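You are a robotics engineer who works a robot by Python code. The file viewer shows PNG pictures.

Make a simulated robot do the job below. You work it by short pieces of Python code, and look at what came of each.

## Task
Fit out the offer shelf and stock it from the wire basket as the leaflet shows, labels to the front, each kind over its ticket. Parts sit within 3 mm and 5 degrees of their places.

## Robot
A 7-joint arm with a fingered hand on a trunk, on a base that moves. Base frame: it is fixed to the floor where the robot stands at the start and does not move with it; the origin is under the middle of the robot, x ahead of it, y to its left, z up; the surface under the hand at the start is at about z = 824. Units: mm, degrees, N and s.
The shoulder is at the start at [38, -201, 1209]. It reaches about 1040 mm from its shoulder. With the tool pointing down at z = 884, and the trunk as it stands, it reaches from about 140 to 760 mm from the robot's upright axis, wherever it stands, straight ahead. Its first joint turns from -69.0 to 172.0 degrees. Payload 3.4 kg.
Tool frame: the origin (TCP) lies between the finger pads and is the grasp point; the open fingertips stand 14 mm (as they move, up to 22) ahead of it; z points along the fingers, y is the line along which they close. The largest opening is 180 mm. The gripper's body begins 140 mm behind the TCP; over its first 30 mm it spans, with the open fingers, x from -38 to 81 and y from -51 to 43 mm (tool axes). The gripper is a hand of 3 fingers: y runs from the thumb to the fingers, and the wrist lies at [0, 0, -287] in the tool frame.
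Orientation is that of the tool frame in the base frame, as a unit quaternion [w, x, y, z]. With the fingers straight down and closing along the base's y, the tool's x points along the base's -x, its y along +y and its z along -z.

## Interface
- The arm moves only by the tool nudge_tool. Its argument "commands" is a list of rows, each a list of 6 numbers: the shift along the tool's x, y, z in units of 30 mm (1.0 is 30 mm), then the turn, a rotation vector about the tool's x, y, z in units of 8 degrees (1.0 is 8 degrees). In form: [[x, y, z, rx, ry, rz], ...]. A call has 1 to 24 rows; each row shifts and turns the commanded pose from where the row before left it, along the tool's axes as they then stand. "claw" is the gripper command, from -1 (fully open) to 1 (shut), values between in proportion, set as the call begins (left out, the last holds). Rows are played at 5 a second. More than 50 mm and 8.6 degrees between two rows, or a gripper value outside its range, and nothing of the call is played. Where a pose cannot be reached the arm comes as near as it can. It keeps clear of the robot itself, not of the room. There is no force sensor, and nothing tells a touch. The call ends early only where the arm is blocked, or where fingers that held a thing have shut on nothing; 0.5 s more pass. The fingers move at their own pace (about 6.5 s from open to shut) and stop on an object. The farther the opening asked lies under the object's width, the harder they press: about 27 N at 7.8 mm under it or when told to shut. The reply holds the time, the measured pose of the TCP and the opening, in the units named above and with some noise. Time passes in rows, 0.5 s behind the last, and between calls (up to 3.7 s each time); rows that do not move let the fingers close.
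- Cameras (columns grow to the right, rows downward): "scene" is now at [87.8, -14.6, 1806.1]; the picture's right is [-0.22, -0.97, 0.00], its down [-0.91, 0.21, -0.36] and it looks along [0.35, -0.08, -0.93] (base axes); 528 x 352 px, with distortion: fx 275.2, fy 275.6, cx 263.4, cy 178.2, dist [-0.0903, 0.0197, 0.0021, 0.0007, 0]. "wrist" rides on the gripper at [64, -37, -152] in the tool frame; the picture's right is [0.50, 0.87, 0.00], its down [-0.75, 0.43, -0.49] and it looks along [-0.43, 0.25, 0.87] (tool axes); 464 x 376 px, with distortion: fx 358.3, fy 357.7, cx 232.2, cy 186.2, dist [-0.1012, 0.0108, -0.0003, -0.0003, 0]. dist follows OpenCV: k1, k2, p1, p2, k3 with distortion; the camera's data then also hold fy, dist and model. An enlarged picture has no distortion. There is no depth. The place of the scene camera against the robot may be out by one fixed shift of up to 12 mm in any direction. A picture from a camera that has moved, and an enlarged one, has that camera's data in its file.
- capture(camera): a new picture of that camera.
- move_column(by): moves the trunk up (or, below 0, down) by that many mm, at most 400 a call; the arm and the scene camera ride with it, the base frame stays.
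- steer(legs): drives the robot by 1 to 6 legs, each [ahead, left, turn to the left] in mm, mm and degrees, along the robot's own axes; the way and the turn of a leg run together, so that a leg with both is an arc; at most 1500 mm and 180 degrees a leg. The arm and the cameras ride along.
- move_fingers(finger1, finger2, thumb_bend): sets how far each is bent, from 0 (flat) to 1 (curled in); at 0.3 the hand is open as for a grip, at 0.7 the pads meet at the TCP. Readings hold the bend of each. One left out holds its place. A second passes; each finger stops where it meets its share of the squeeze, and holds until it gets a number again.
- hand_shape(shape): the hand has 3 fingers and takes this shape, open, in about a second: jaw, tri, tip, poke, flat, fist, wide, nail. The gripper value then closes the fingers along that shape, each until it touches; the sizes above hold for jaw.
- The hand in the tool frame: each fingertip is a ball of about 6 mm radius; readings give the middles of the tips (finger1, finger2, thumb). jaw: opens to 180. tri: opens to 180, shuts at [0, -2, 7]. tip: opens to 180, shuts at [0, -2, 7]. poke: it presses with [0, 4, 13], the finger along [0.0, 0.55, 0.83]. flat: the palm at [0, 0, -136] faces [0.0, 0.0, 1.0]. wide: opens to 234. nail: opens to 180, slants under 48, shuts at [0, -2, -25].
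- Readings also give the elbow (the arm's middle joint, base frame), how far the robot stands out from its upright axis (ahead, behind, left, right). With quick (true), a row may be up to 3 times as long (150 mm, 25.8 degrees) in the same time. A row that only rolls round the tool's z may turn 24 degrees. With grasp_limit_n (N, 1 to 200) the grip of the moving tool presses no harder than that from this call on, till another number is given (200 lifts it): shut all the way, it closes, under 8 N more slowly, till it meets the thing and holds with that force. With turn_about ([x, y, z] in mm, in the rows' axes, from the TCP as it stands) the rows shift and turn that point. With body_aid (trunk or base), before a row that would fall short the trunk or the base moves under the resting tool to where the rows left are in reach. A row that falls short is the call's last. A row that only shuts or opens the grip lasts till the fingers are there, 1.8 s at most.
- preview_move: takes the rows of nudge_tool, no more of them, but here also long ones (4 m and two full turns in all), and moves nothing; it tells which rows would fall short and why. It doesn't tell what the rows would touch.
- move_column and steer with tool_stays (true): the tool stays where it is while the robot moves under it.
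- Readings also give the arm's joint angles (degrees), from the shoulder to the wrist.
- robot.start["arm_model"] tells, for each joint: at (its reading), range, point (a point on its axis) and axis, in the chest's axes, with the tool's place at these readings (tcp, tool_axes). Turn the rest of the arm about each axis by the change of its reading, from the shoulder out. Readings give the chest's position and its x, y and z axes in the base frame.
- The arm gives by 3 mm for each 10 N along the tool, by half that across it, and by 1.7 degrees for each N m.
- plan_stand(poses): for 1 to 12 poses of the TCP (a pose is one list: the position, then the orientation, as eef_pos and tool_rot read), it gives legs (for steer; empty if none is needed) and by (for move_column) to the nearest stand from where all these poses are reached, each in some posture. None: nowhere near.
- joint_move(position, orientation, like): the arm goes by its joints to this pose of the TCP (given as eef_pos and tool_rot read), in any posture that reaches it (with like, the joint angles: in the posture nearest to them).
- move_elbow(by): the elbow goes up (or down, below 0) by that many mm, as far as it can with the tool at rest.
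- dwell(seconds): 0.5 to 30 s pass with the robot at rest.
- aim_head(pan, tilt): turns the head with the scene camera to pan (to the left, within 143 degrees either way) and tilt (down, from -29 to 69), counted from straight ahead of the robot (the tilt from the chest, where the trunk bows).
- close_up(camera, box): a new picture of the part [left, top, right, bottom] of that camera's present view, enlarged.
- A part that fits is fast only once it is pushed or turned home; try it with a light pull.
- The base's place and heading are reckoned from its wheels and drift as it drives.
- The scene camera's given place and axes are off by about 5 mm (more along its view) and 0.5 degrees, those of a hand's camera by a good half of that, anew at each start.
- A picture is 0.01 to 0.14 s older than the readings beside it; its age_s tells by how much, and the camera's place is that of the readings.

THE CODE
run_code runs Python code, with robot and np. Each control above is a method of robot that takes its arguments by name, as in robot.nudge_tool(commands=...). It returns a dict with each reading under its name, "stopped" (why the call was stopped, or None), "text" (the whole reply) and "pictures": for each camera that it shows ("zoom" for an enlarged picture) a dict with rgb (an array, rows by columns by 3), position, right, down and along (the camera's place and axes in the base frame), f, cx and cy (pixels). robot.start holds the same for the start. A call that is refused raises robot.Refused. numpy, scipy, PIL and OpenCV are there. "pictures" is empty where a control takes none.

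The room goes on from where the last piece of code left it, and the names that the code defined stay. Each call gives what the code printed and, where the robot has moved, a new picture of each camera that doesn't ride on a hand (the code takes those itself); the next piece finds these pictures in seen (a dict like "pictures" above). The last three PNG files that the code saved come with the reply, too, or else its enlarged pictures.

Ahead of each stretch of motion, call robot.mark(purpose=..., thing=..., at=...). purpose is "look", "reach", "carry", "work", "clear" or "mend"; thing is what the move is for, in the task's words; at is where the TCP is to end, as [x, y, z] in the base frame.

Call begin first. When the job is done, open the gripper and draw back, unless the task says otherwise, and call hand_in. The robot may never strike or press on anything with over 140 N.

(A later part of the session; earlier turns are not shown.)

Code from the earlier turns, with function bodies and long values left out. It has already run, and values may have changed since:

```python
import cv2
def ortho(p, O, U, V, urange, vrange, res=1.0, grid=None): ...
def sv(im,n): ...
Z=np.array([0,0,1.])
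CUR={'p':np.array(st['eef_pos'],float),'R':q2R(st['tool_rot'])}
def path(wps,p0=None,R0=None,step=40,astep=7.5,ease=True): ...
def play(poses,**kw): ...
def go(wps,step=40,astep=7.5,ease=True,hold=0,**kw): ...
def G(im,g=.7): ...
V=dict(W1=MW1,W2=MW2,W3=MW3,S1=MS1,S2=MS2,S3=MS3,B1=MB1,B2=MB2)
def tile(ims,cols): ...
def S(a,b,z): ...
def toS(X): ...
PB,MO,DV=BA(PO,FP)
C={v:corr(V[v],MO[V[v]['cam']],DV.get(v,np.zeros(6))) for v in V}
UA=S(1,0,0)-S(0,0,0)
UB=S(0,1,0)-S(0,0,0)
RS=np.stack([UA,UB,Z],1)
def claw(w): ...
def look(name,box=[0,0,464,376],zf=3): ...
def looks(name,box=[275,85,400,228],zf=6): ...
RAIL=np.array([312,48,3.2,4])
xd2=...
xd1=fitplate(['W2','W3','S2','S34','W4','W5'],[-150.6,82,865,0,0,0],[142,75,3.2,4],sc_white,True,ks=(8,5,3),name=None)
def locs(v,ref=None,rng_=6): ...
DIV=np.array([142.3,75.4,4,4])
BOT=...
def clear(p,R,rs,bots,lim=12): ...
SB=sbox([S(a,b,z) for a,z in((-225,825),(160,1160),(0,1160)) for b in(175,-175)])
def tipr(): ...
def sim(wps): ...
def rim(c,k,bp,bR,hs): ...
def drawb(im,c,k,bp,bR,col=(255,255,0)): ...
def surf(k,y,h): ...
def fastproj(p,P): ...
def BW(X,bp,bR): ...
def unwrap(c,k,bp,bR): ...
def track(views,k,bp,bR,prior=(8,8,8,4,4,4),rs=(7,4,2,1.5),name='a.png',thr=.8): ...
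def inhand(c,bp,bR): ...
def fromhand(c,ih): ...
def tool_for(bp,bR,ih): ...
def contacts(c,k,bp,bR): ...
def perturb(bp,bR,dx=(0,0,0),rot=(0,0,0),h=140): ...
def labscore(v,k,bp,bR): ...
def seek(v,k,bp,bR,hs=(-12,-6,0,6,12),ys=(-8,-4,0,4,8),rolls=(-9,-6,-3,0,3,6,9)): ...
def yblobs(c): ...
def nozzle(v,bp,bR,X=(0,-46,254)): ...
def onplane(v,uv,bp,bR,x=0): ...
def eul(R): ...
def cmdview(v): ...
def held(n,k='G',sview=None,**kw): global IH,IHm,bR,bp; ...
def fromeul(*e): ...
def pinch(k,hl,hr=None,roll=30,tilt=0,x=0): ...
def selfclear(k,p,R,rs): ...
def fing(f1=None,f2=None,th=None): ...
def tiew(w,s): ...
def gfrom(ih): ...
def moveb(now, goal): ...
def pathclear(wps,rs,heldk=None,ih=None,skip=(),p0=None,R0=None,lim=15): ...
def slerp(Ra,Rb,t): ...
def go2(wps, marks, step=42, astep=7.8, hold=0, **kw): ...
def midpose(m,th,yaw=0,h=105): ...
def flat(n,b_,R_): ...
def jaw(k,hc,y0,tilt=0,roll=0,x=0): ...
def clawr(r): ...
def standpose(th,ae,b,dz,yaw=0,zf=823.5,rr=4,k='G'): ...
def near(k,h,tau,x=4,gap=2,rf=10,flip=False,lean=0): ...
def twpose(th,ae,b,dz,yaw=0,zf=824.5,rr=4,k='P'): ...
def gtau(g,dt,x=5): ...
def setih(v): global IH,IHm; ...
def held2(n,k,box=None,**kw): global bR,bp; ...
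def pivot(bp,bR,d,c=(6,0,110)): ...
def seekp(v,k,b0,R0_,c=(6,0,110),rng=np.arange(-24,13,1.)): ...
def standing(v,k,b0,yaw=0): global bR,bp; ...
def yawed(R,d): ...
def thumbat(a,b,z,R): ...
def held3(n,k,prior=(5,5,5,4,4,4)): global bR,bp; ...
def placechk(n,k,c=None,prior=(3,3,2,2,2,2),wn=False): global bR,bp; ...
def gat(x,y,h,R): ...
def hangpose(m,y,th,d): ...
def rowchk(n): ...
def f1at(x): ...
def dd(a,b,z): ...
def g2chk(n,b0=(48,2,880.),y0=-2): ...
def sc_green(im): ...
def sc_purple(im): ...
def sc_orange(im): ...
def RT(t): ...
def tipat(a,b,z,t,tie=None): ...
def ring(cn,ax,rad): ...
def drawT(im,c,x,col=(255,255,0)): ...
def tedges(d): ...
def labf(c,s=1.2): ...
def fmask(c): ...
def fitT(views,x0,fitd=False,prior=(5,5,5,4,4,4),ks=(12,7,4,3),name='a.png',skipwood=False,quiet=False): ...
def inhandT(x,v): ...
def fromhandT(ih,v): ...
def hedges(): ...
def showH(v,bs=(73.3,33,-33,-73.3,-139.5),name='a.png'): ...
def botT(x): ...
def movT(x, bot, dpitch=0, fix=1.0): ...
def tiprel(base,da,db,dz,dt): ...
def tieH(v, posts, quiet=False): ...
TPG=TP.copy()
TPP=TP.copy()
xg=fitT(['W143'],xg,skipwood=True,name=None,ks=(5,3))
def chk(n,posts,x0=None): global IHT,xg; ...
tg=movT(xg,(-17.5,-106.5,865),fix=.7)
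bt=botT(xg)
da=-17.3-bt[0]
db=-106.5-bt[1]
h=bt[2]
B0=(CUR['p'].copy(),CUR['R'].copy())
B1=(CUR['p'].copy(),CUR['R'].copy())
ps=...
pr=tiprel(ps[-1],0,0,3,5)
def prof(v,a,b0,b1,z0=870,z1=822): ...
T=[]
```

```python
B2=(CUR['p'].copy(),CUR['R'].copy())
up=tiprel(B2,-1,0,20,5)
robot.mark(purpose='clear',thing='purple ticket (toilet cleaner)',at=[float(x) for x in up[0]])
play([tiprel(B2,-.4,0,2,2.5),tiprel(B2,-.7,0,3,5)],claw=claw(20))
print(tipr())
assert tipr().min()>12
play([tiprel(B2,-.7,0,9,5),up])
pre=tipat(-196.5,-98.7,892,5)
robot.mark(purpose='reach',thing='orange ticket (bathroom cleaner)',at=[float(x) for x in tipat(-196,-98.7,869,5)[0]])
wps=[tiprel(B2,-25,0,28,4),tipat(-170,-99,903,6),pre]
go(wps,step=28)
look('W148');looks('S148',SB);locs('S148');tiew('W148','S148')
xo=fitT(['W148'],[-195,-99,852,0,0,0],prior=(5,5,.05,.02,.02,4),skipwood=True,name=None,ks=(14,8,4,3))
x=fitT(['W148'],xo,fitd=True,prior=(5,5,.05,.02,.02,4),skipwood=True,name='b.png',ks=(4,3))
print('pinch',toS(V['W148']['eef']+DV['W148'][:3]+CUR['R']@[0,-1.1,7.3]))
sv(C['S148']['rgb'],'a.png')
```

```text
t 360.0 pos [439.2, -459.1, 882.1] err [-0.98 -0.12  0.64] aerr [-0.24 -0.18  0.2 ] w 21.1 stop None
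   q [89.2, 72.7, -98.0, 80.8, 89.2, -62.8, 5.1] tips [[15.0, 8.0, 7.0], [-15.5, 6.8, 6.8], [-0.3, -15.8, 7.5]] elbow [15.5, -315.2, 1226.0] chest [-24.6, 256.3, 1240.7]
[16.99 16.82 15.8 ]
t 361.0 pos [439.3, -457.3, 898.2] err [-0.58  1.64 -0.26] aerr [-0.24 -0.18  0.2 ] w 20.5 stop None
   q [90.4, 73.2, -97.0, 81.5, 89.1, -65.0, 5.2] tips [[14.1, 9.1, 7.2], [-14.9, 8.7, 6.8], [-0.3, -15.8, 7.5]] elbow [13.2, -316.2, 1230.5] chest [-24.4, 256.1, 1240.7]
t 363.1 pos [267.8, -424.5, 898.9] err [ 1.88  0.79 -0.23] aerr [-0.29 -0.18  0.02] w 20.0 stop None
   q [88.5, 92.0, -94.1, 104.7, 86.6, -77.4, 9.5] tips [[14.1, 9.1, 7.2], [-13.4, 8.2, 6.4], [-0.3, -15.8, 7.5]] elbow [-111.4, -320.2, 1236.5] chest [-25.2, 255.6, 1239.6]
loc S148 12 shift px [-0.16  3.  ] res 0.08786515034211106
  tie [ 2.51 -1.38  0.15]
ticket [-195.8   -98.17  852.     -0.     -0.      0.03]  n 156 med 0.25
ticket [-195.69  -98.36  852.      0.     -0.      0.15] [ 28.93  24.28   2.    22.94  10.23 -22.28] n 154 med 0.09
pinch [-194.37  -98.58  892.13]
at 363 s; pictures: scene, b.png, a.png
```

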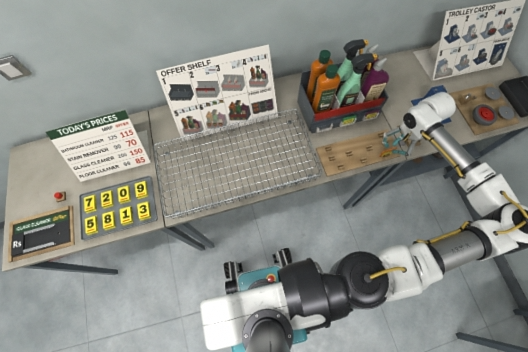

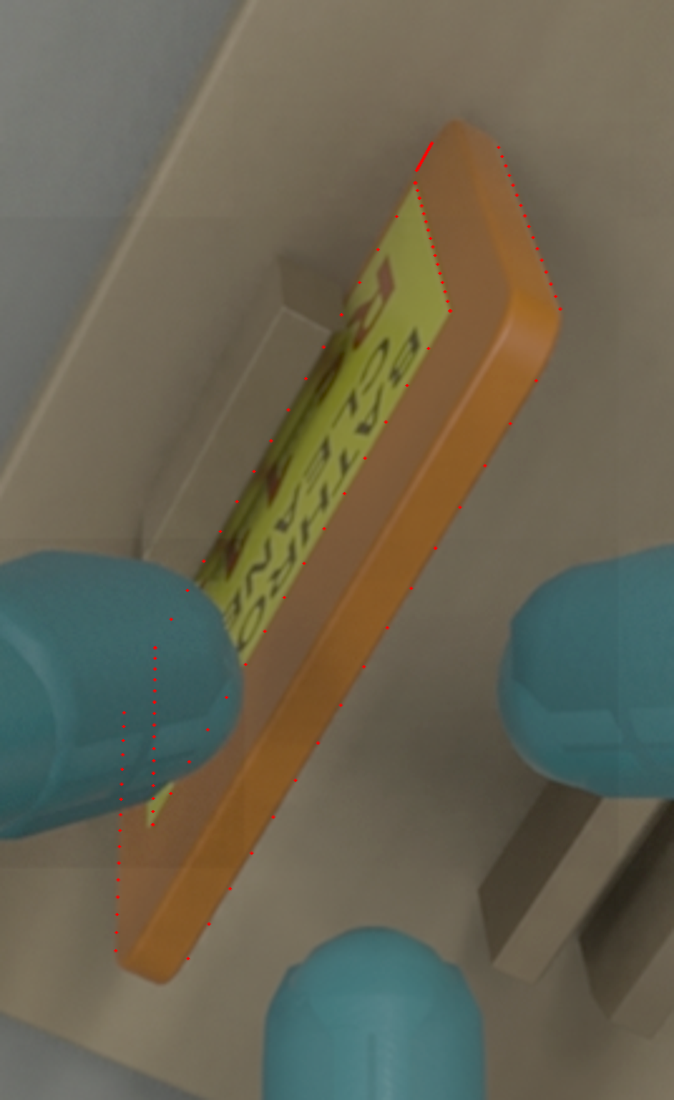

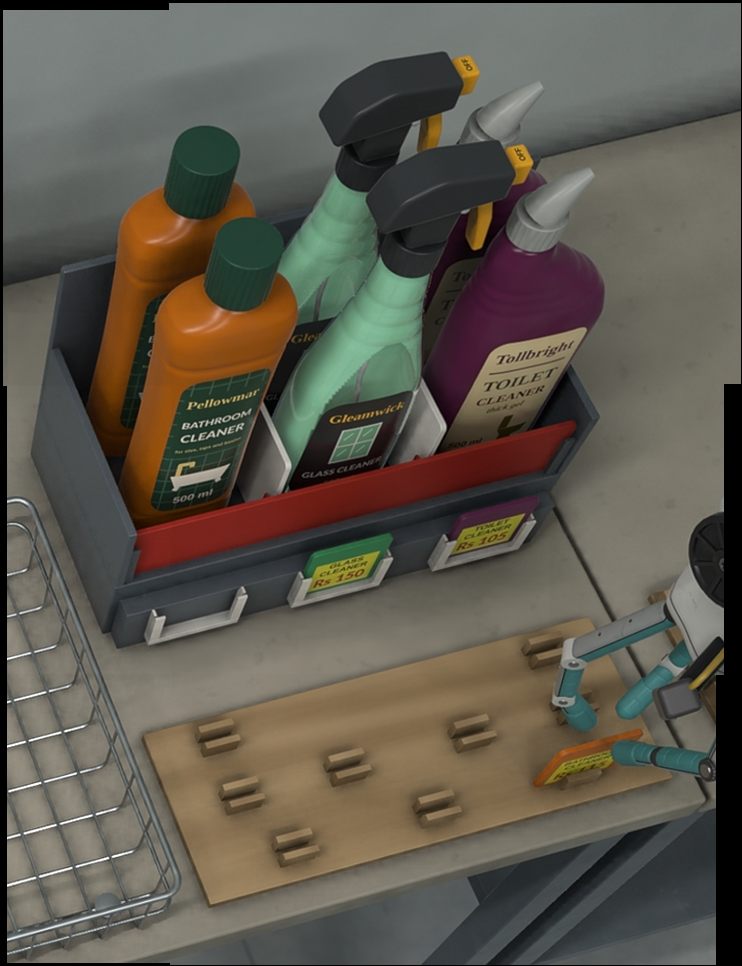

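```python
TP=x[6:].copy();TPO=TP.copy()
p=CUR['p']+RS@[-1.3,.3,-23]
go([(p,None)],step=9)
play([(p,CUR['R'])],claw=1,grasp_limit_n=15)
look('W149');tiew('W149','S148')
xg=fitT(['W149'],[-195.5,-98.8,852,0,0,0],skipwood=True,name='c.png',ks=(16,9,5,3));IHT=inhandT(xg,'W149')
assert tipr().max()<10 and abs(xg[4])<6 and abs(xg[3])<3 and abs(xg[5])<3
goal=tipat(-22.5,107.2,910,8)
robot.mark(purpose='carry',thing='orange ticket (bathroom cleaner)',at=[float(x) for x in tipat(-17,106.4,876,11)[0]])
p0=CUR['p'].copy()
wps=[(p0+RS@[25,30,42],RT(6)),tipat(-50,88,920,8),goal]
pathclear(wps,(7,7,7),lim=25,p0=p0+[0,0,20],R0=CUR['R'])
ps=[(p0+[0,0,4],CUR['R']),(p0+[0,0,14],CUR['R'])]+path(wps,p0+[0,0,14],CUR['R'],step=26)
play(ps)
chk(150,(139.5,33,-33))
```

```text
t 364.3 pos [265.4, -425.1, 876.2] err [ 0.72 -0.3   0.07] aerr [-0.28 -0.02  0.1 ] w 20.0 stop None
   q [86.2, 91.8, -95.4, 104.3, 85.9, -73.9, 9.6] tips [[14.1, 9.1, 7.2], [-13.4, 8.2, 6.4], [-0.3, -15.8, 7.5]] elbow [-111.6, -317.1, 1235.2] chest [-25.1, 255.6, 1239.6]
t 365.9 pos [265.4, -425.1, 876.1] err [ 0.72 -0.3  -0.03] aerr [-0.28 -0.02  0.1 ] w 5.6 stop None
   q [86.2, 91.8, -95.4, 104.4, 85.9, -73.9, 9.6] tips [[3.4, 3.4, 6.3], [-3.4, 3.2, 6.7], [0.0, -8.1, 6.1]] elbow [-111.6, -317.1, 1235.2] chest [-25.1, 255.6, 1239.6]
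  tie [ 2.51 -1.41  0.15]
ticket [-194.37 -100.65  843.34    2.34   -3.77    0.25]  n 119 med 0.38
24 steps {'tickets': (7.9, 200, 0), 'rail': (13.3, 103, 23), 'divL': (19.6, 107, 23), 'wallL': (14.1, 5, 23), 'O1': (19.8, 301, 23)}
t 369.2 pos [470.8, -246.4, 918.5] err [2.31 1.4  1.32] aerr [-0.13 -0.04 -0.07] w 5.6 stop None
   q [94.0, 65.1, -98.0, 104.2, 83.9, -77.2, 36.6] tips [[3.4, 3.4, 6.3], [-3.6, 2.9, 7.7], [0.0, -8.1, 6.1]] elbow [65.6, -304.1, 1240.4] chest [-24.0, 256.1, 1239.2]
loc S150 10 shift px [-0.16  2.95] res 0.10983206326005757
  tie [ 1.92 -0.76  0.18]
  posts seen off by [0.53 0.09 1.02] score 4.92
pred [-17.99 106.42 884.33   2.48  -6.78   0.07]
ticket [-21.68 108.57 895.54   1.9   -6.97  -0.59]  n 147 med 0.21
bottom [-18.73 109.34 871.46] true-cmd [2.24 0.27 0.2 ]
at 369 s; pictures: scene, c.png, b.png, a.png
```

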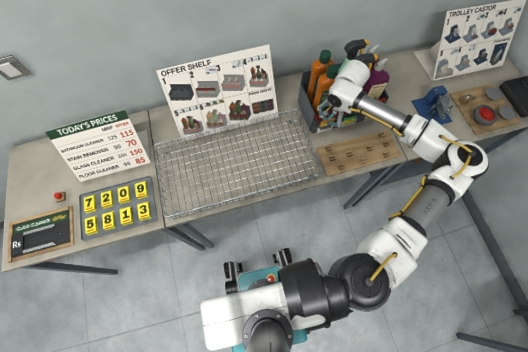

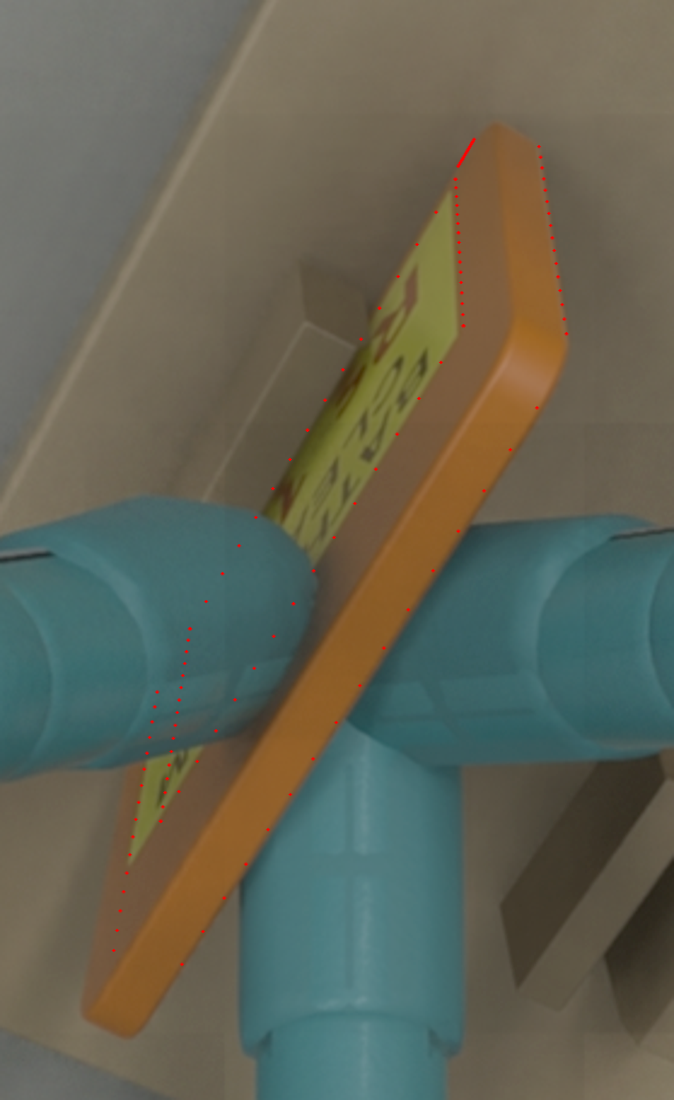

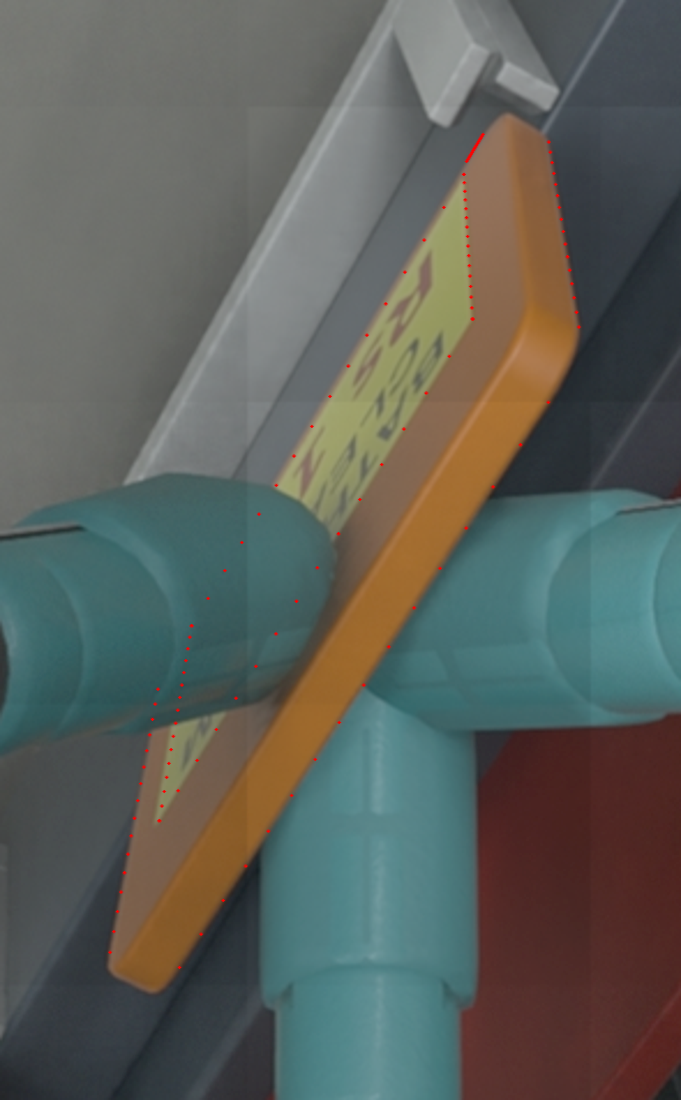

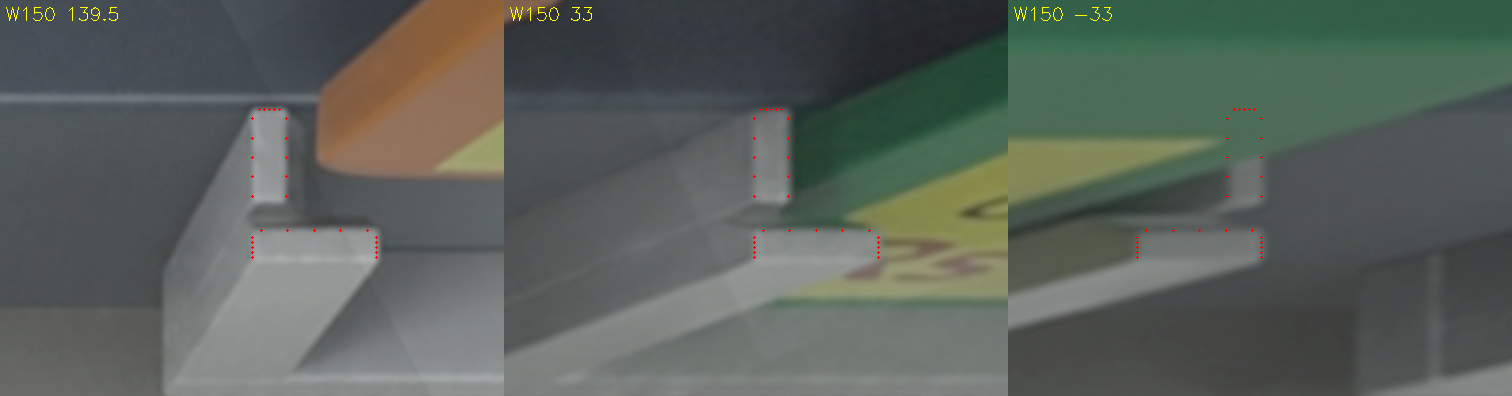

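```python
xg=fitT(['W150'],xg,name=None,ks=(4,3),prior=(3,3,3,3,4,3));IHT=inhandT(xg,'W150')
tg=movT(xg,(-17.6,106.4,865.3),fix=.85)
go([tg],step=4,ease=False)
chk(151,(139.5,33,-33))
bt=botT(xg)
assert abs(bt[0]+17.4)<1.5 and abs(bt[1]-106.4)<1.5
da=-17.3-bt[0];db=106.4-bt[1];h=bt[2]
B0=(CUR['p'].copy(),CUR['R'].copy())
play([tiprel(B0,da,db,863.5-h,0),tiprel(B0,da,db,860.5-h,0),tiprel(B0,da+.7,db,856.5-h,0),tiprel(B0,da+1.8,db,851.5-h,0)])
chk(152,(139.5,33,-33))
```

```text
ticket [-21.67 108.57 895.52   1.91  -6.97  -0.59]  n 148 med 0.22
t 370.2 pos [469.8, -248.2, 911.4] err [0.44 1.44 0.33] aerr [-0.2  -0.33  0.16] w 5.6 stop None
   q [93.5, 64.8, -98.6, 104.7, 81.8, -77.2, 37.1] tips [[3.4, 3.4, 6.3], [-3.6, 2.9, 7.7], [0.0, -8.1, 6.1]] elbow [70.0, -304.6, 1237.6] chest [-24.1, 256.0, 1239.2]
loc S151 10 shift px [-0.47  2.83] res 0.11460074828266897
  tie [ 1.91 -0.94 -0.05]
  posts seen off by [ 0.24  0.39 -0.12] score 4.88
pred [-21.05 106.13 889.58   0.24  -7.17   0.18]
ticket [-21.03 106.11 889.49   0.33  -7.12   0.16]  n 149 med 0.19
bottom [-18.02 106.26 865.4 ] true-cmd [1.65 0.15 0.37]
t 371.4 pos [471.6, -249.6, 897.7] err [-0.27  0.28  0.53] aerr [-0.19 -0.17  0.16] w 5.6 stop None
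   q [92.1, 64.2, -98.9, 103.9, 80.9, -76.0, 37.2] tips [[3.4, 3.4, 6.3], [-3.6, 2.9, 7.7], [0.0, -8.1, 6.1]] elbow [74.5, -301.9, 1235.8] chest [-24.0, 256.1, 1239.2]
loc S152 9 shift px [-0.55  2.97] res 0.13064093265018073
  tie [ 1.95 -0.97  0.1 ]
  posts seen off by [ 0.03 -0.72  0.4 ] score 4.74
pred [-18.59 106.18 876.3    0.29  -7.02   0.08]
ticket [-18.74 106.14 876.25   0.2   -6.33   0.07]  n 149 med 0.23
bottom [-16.06 106.23 852.12] true-cmd [1.62 0.09 1.08]
at 371 s; pictures: scene, b.png, a.png
```

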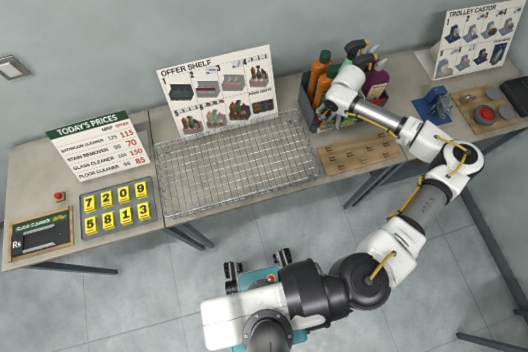

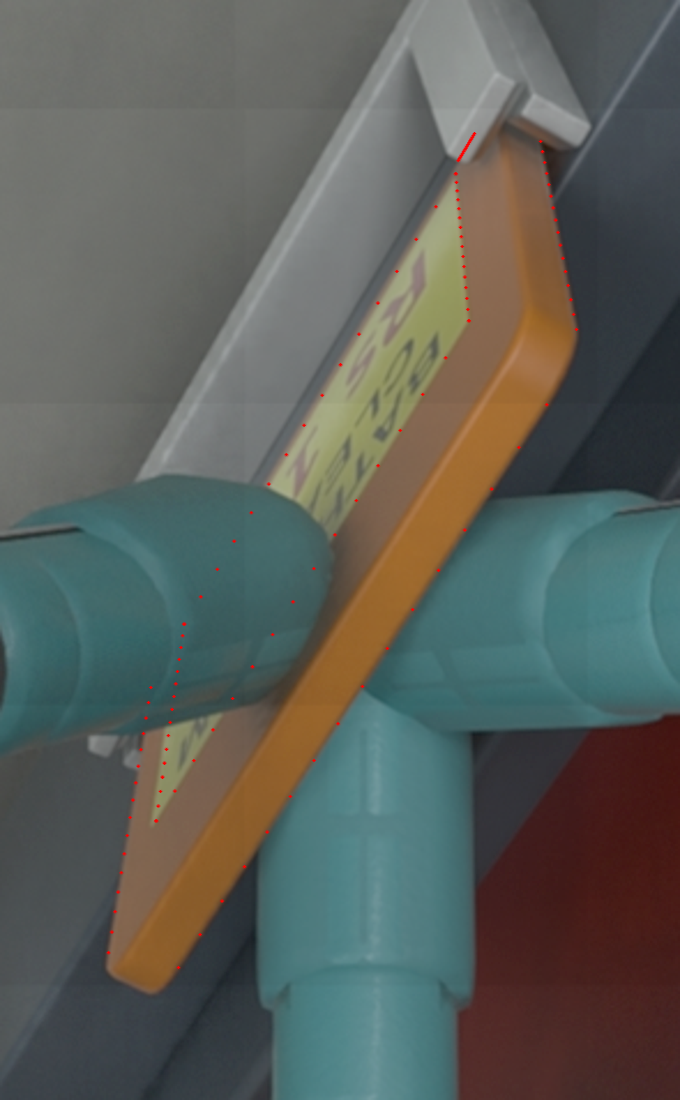

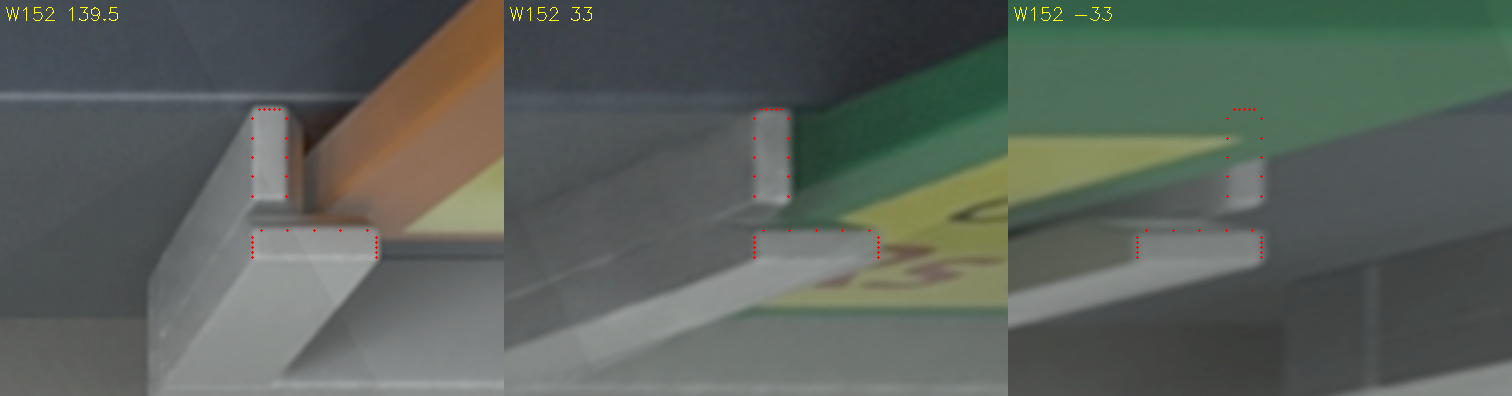

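```python
B1=(CUR['p'].copy(),CUR['R'].copy())
ps=[tiprel(B1,1.1,.1,-4,.5),tiprel(B1,2.2,.1,-9,1.5),tiprel(B1,2.8,.1,-14,2.5),tiprel(B1,3.0,.1,-16.5,3),tiprel(B1,3.0,.1,-18.5,3)]
print(clear(toS(ps[-2][0])+[1.6,.1,.6],RS.T@ps[-2][1],(7,7,7),BOT,20))
play(ps)
chk(153,(139.5,33,-33),[-16.8,106.4,860.5,0,-1.5,0])
sv(C['S153']['rgb'],'c.png')
```

```text
[(1.2, 'rail', 105), (1.6, 'wallL', 9), (2.8, 'holders', 200), (3.0, 'deck', 101), (5.6, 'ledge', 0), (5.9, 'divL', 110)]
t 372.9 pos [475.5, -248.3, 881.4] err [1.04 1.88 2.7 ] aerr [-0.14 -0.44  0.19] w 6.0 stop None
   q [89.7, 65.6, -99.3, 105.6, 76.8, -71.3, 38.8] tips [[3.4, 3.7, 6.1], [-4.0, 4.5, 7.2], [-0.2, -7.8, 4.4]] elbow [65.5, -306.4, 1224.9] chest [-24.4, 256.9, 1239.9]
loc S153 8 shift px [-0.47  2.83] res 0.13546725568869533
  tie [ 1.91 -0.97 -0.06]
  posts seen off by [0.59 0.64 0.82] score 4.89
pred [-14.35 106.45 859.29   0.3   -9.6    0.13]
ticket [-16.13 106.44 860.32   0.11  -0.52   0.09]  n 124 med 0.12
bottom [-15.91 106.49 836.04] true-cmd [2.15 0.25 2.56]
at 373 s; pictures: scene, b.png, a.png, c.png
```

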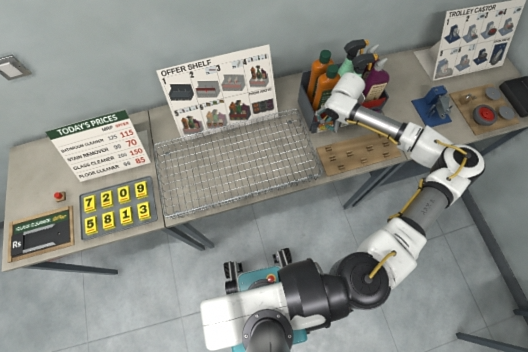

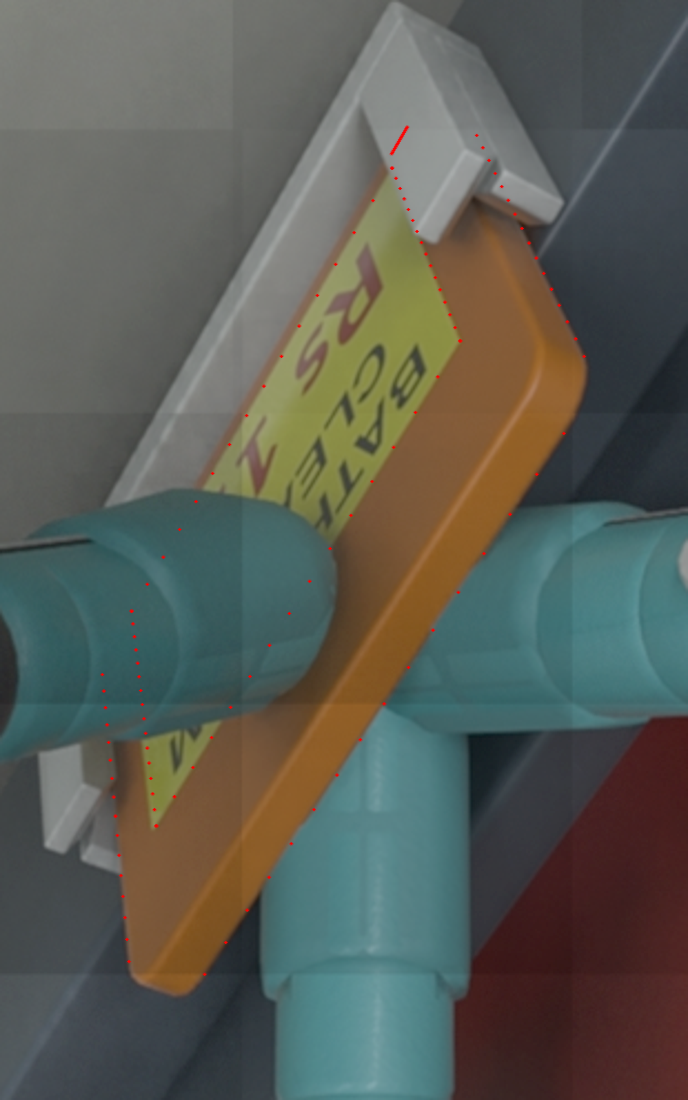

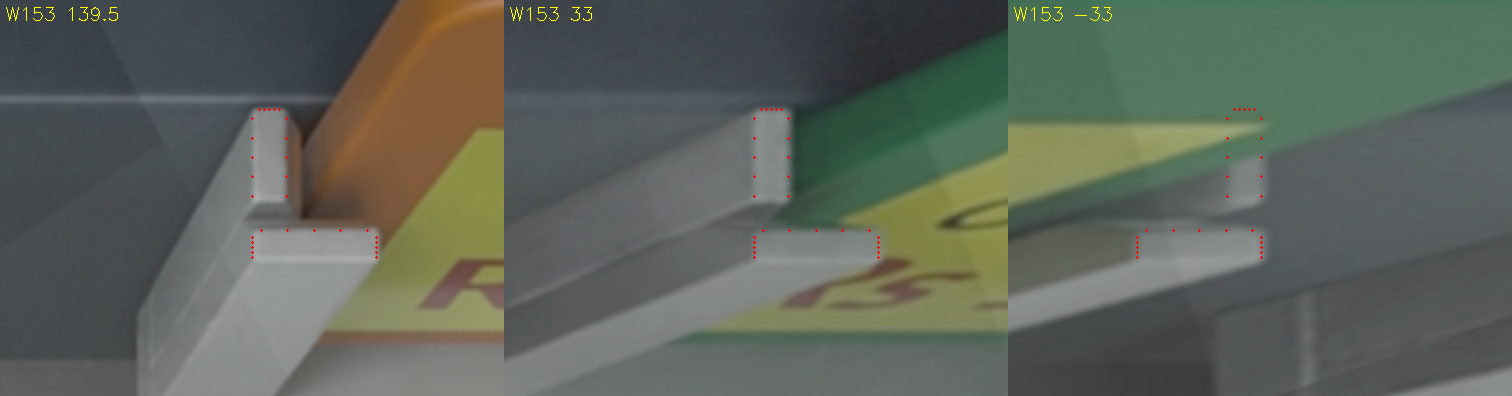

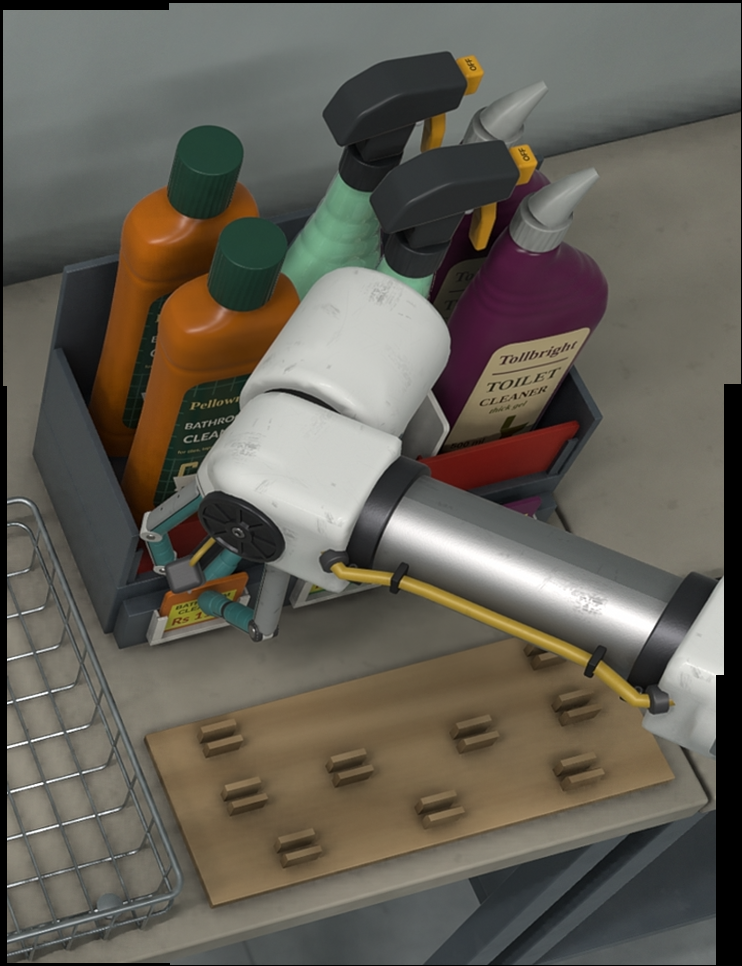

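```python
B2=(CUR['p'].copy(),CUR['R'].copy())
up=tiprel(B2,-1,0,20,5)
end=tipat(-215,20,985,16)
robot.mark(purpose='clear',thing='orange ticket (bathroom cleaner)',at=[float(x) for x in end[0]])
sim([up,end])
play([tiprel(B2,-.4,0,1.5,2.5),tiprel(B2,-.7,0,2.5,5)],claw=claw(20))
print(tipr())
assert tipr().min()>12
play([tiprel(B2,-.7,0,9,5),up,tiprel(B2,-12,-2,26,5),tiprel(B2,-32,-8,34,5)])
go([end],step=22,claw=-1)
look('W154');looks('S154',SB);locs('S154');tiew('W154','S154')
sv(G(C['W154']['rgb']),'a.png');sv(cv2.resize(C['S154']['rgb'],None,fx=1.5,fy=1.5,interpolation=cv2.INTER_CUBIC),'b.png')
print(RAIL,DIV,xd1,xd2)
```

```text
0          [ 90.  69. -99. 110.  73. -69.  41.] err 0.0 worst 0.0 elbow [-436.  -25. 1225.]
1          [ 99. 102. -92. 132.  85. -80.  26.] err 0.0 worst 0.0 elbow [-657.  -47. 1230.]
t 373.9 pos [473.8, -249.2, 879.5] err [ 0.68  0.77 -1.71] aerr [-0.19 -0.01  0.03] w 20.5 stop None
   q [88.2, 68.9, -99.4, 110.0, 71.5, -67.1, 41.7] tips [[11.9, 6.7, 7.1], [-13.0, 7.6, 6.3], [-0.2, -16.5, 7.0]] elbow [42.8, -311.4, 1218.6] chest [-24.0, 256.7, 1239.8]
[13.66 15.06 16.5 ]
t 375.3 pos [441.9, -252.5, 911.9] err [ 0.93  0.68 -0.81] aerr [-0.15 -0.25  0.21] w 17.9 stop None
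   q [90.1, 74.2, -97.1, 116.0, 73.0, -70.8, 41.2] tips [[14.4, 8.9, 8.5], [-14.3, 7.2, 7.4], [-0.1, -16.0, 8.3]] elbow [10.5, -316.3, 1227.8] chest [-24.3, 256.4, 1239.9]
t 377.9 pos [263.8, -303.0, 991.6] err [-0.24  1.94 -0.61] aerr [-0.09 -0.54  0.28] w 179.7 stop None
   q [99.0, 103.0, -92.0, 132.9, 84.4, -79.9, 26.6] tips [[83.6, 48.5, 7.5], [-83.0, 48.0, 7.8], [-0.2, -96.2, 7.4]] elbow [-182.6, -300.8, 1232.7] chest [-26.5, 255.8, 1241.0]
loc S154 11 shift px [-0.5   2.82] res 0.09060437252890097
  tie [ 2.01 -1.49  0.14]
[312.   48.    3.2   4. ] [142.3  75.4   4.    4. ] [-150.66   83.42  865.31    1.03   -0.17    0.06  141.93   71.96    4.17    2.22] [-150.72  -83.16  864.31    0.07   -0.29   -0.06  141.12   76.47    4.      3.  ]
at 378 s; pictures: scene, a.png, b.png
```

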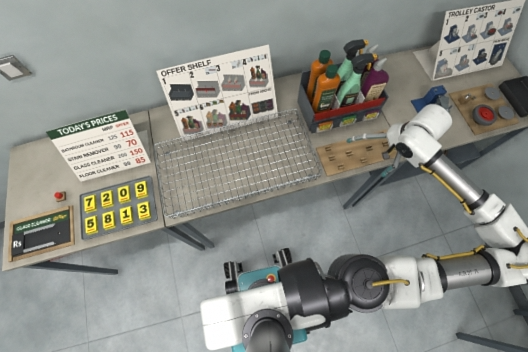

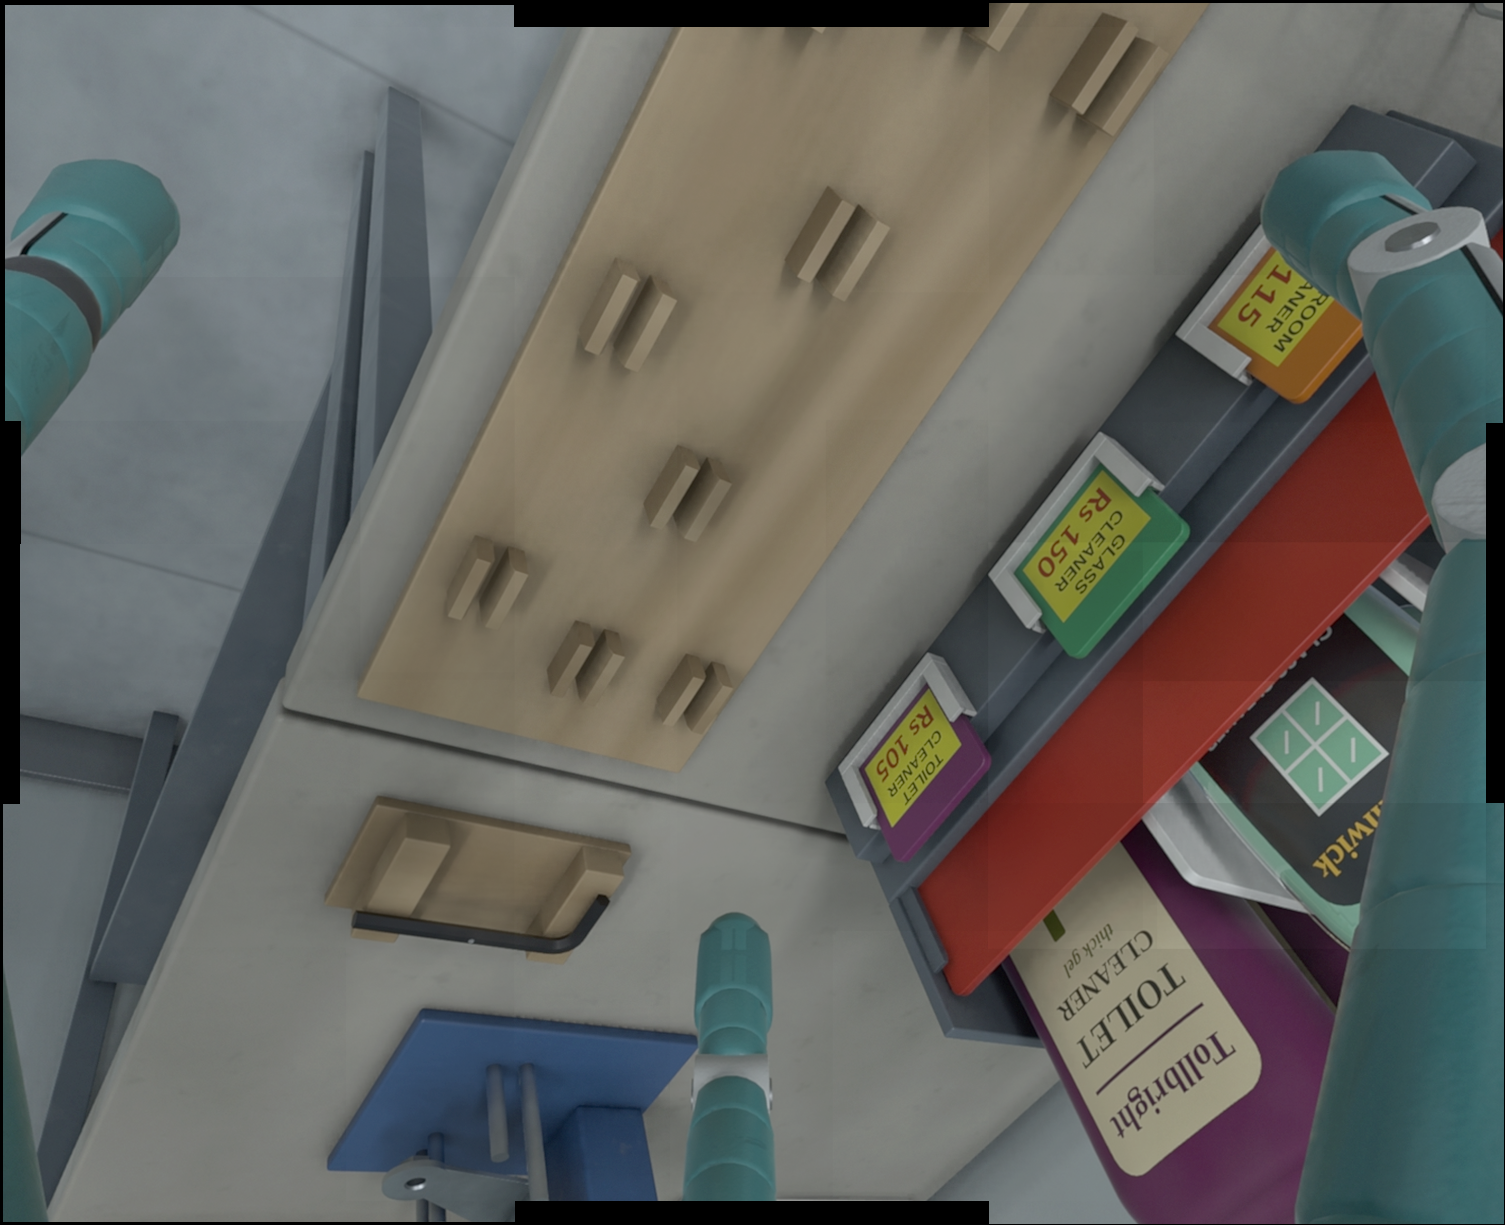

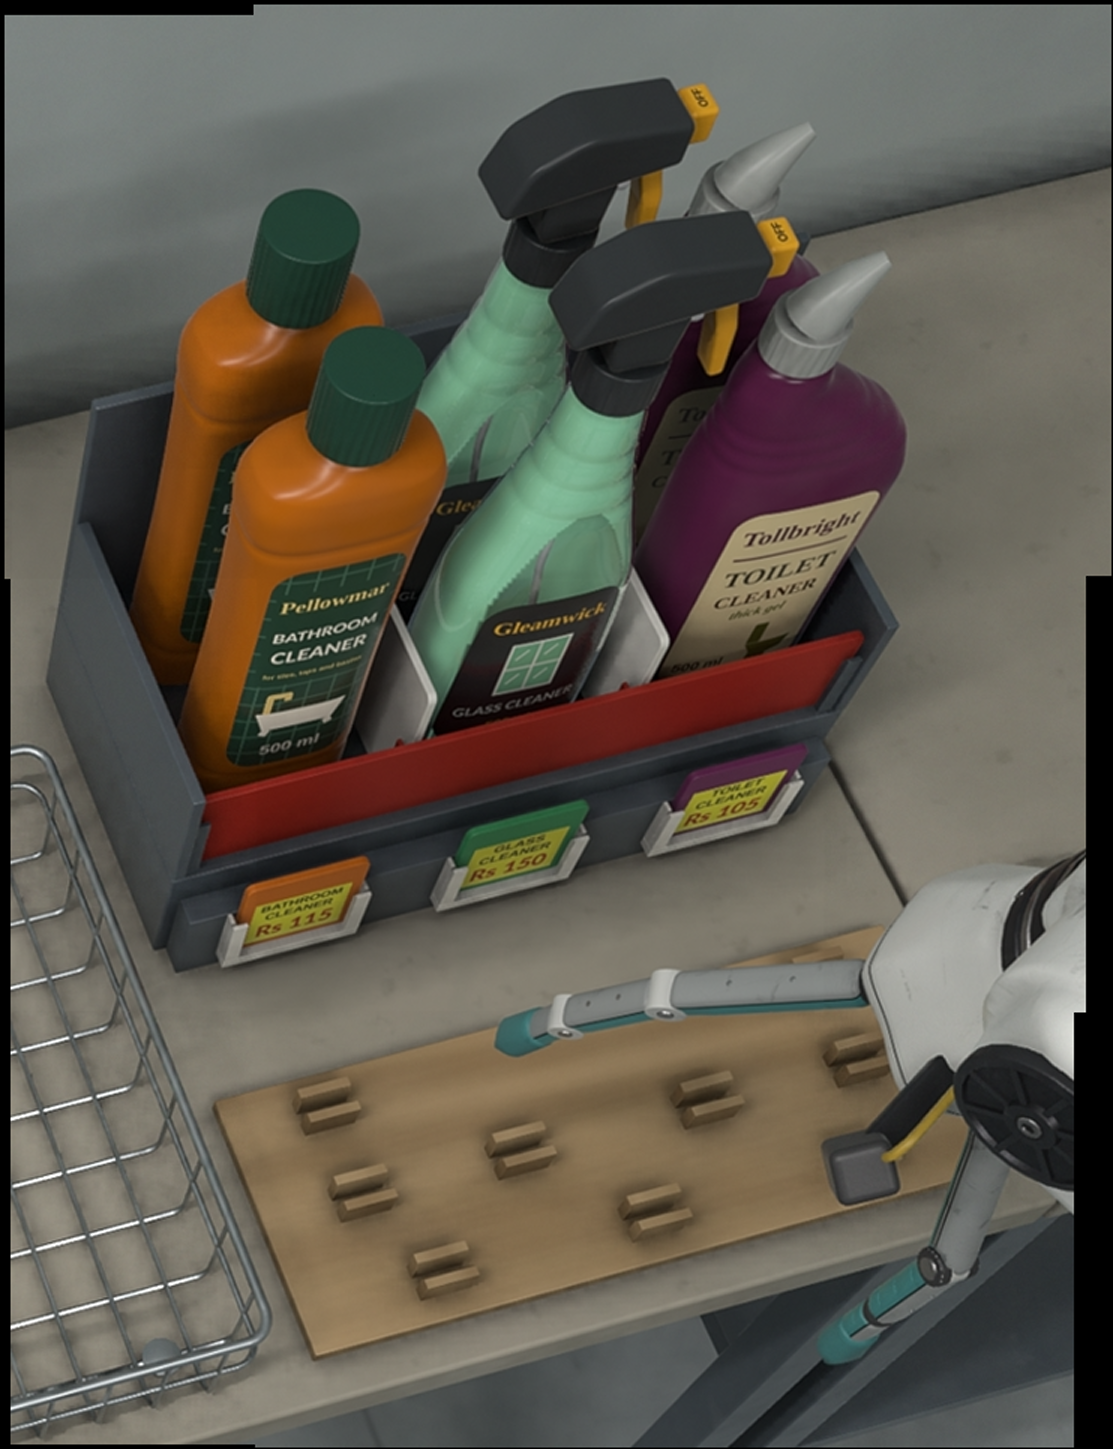

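```python
tieH('W154',(73,33,-33,-73))
for b,tp in ((106.4,TPO),(0,TPG),(-106.4,TPP)):
    TP=tp;x=fitT(['W154','S154'],[-16.4,b,860.5,0,-.5,0],name=None,ks=(6,4,3),prior=(2,2,2,2,2,2));print('   bottom',botT(x))
for n,k,a,b,y in (('O1','O',48,106.8,-1.6),('G2','G',48,-.9,-1.6),('P1','P',47.8,-106.6,-1.7),('O2','O',117,105.4,2),('G1','G',114.1,1,.5),('P2','P',116.4,-107.3,-1.8)):
    print(n)
    try: standing('S154',k,[a,b,881],y)
    except Exception as e: print(e)
A_=ortho(C['S135'],S(0,0,1000),UB,UA,(230,-130),(190,-110),res=2.5);B_=ortho(C['S154'],S(0,0,1000),UB,UA,(230,-130),(190,-110),res=2.5)
sv(tile([B_,np.clip(128+2*(B_.astype(int)-A_.astype(int)),0,255).astype('u1')],2),'a.png')
sv(G(ortho(C['S154'],S(6,0,0),UB,Z,(175,-175),(965,815),res=4.2,grid=10)),'b.png')
p=robot.close_up(camera='scene',box=[248,93,280,119])['pictures']['zoom'];ZL=p
sv(cv2.resize(p['rgb'],None,fx=2.5,fy=2.5,interpolation=cv2.INTER_CUBIC),'c.png');print(p['rgb'].shape)
```

```text
posts seen off by [0.1  1.04 0.37] score 6.46
ticket [-15.82 105.61 860.66  -0.15  -0.21  -0.17]  n 323 med 0.23
   bottom [-15.73 105.54 836.38]
ticket [-16.12   0.35 860.76  -0.47  -0.76  -0.55]  n 351 med 0.24
   bottom [-15.8    0.15 836.34]
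ticket [ -16.32 -106.91  860.65   -0.87   -0.75   -0.7 ]  n 423 med 0.24
   bottom [ -16.01 -107.29  835.9 ]
O1
O n [244] res 0.14 delta [ 0.57  0.02 -0.    0.   -0.    0.04] base [ 48.57 106.82 881.  ]
   yaw [-1.56 -0.    0.  ]
G2
  nozzle S154 d 1.6 area 214 [518.29 162.68]
G n [149] res 0.15 delta [-0.64  1.32  0.    0.   -0.    0.11] base [ 47.36   0.42 881.  ]
   yaw [-1.49 -0.    0.  ]
P1
P n [214] res 0.09 delta [ 0.12  0.11 -0.    0.   -0.    0.02] base [  47.92 -106.49  881.  ]
   yaw [-1.68 -0.    0.  ]
O2
O n [9] res 0.06 delta [ 1.84  1.13  0.    0.   -0.    3.89] base [118.84 106.53 881.  ]
   yaw [ 5.89 -0.    0.  ]
G1
  nozzle S154 d 2.6 area 206 [465.41  73.67]
G n [9] res 0.09 delta [ 1.85 -2.3   0.    0.    0.   -2.4 ] base [115.95  -1.3  881.  ]
   yaw [-1.9  0.   0. ]
P2
P n [19] res 0.05 delta [ 0.97  1.31 -0.   -0.   -0.    3.44] base [ 117.37 -105.99  881.  ]
   yaw [ 1.64 -0.   -0.  ]
(354, 528, 3)
at 378 s; pictures: a.png, b.png, c.png
```

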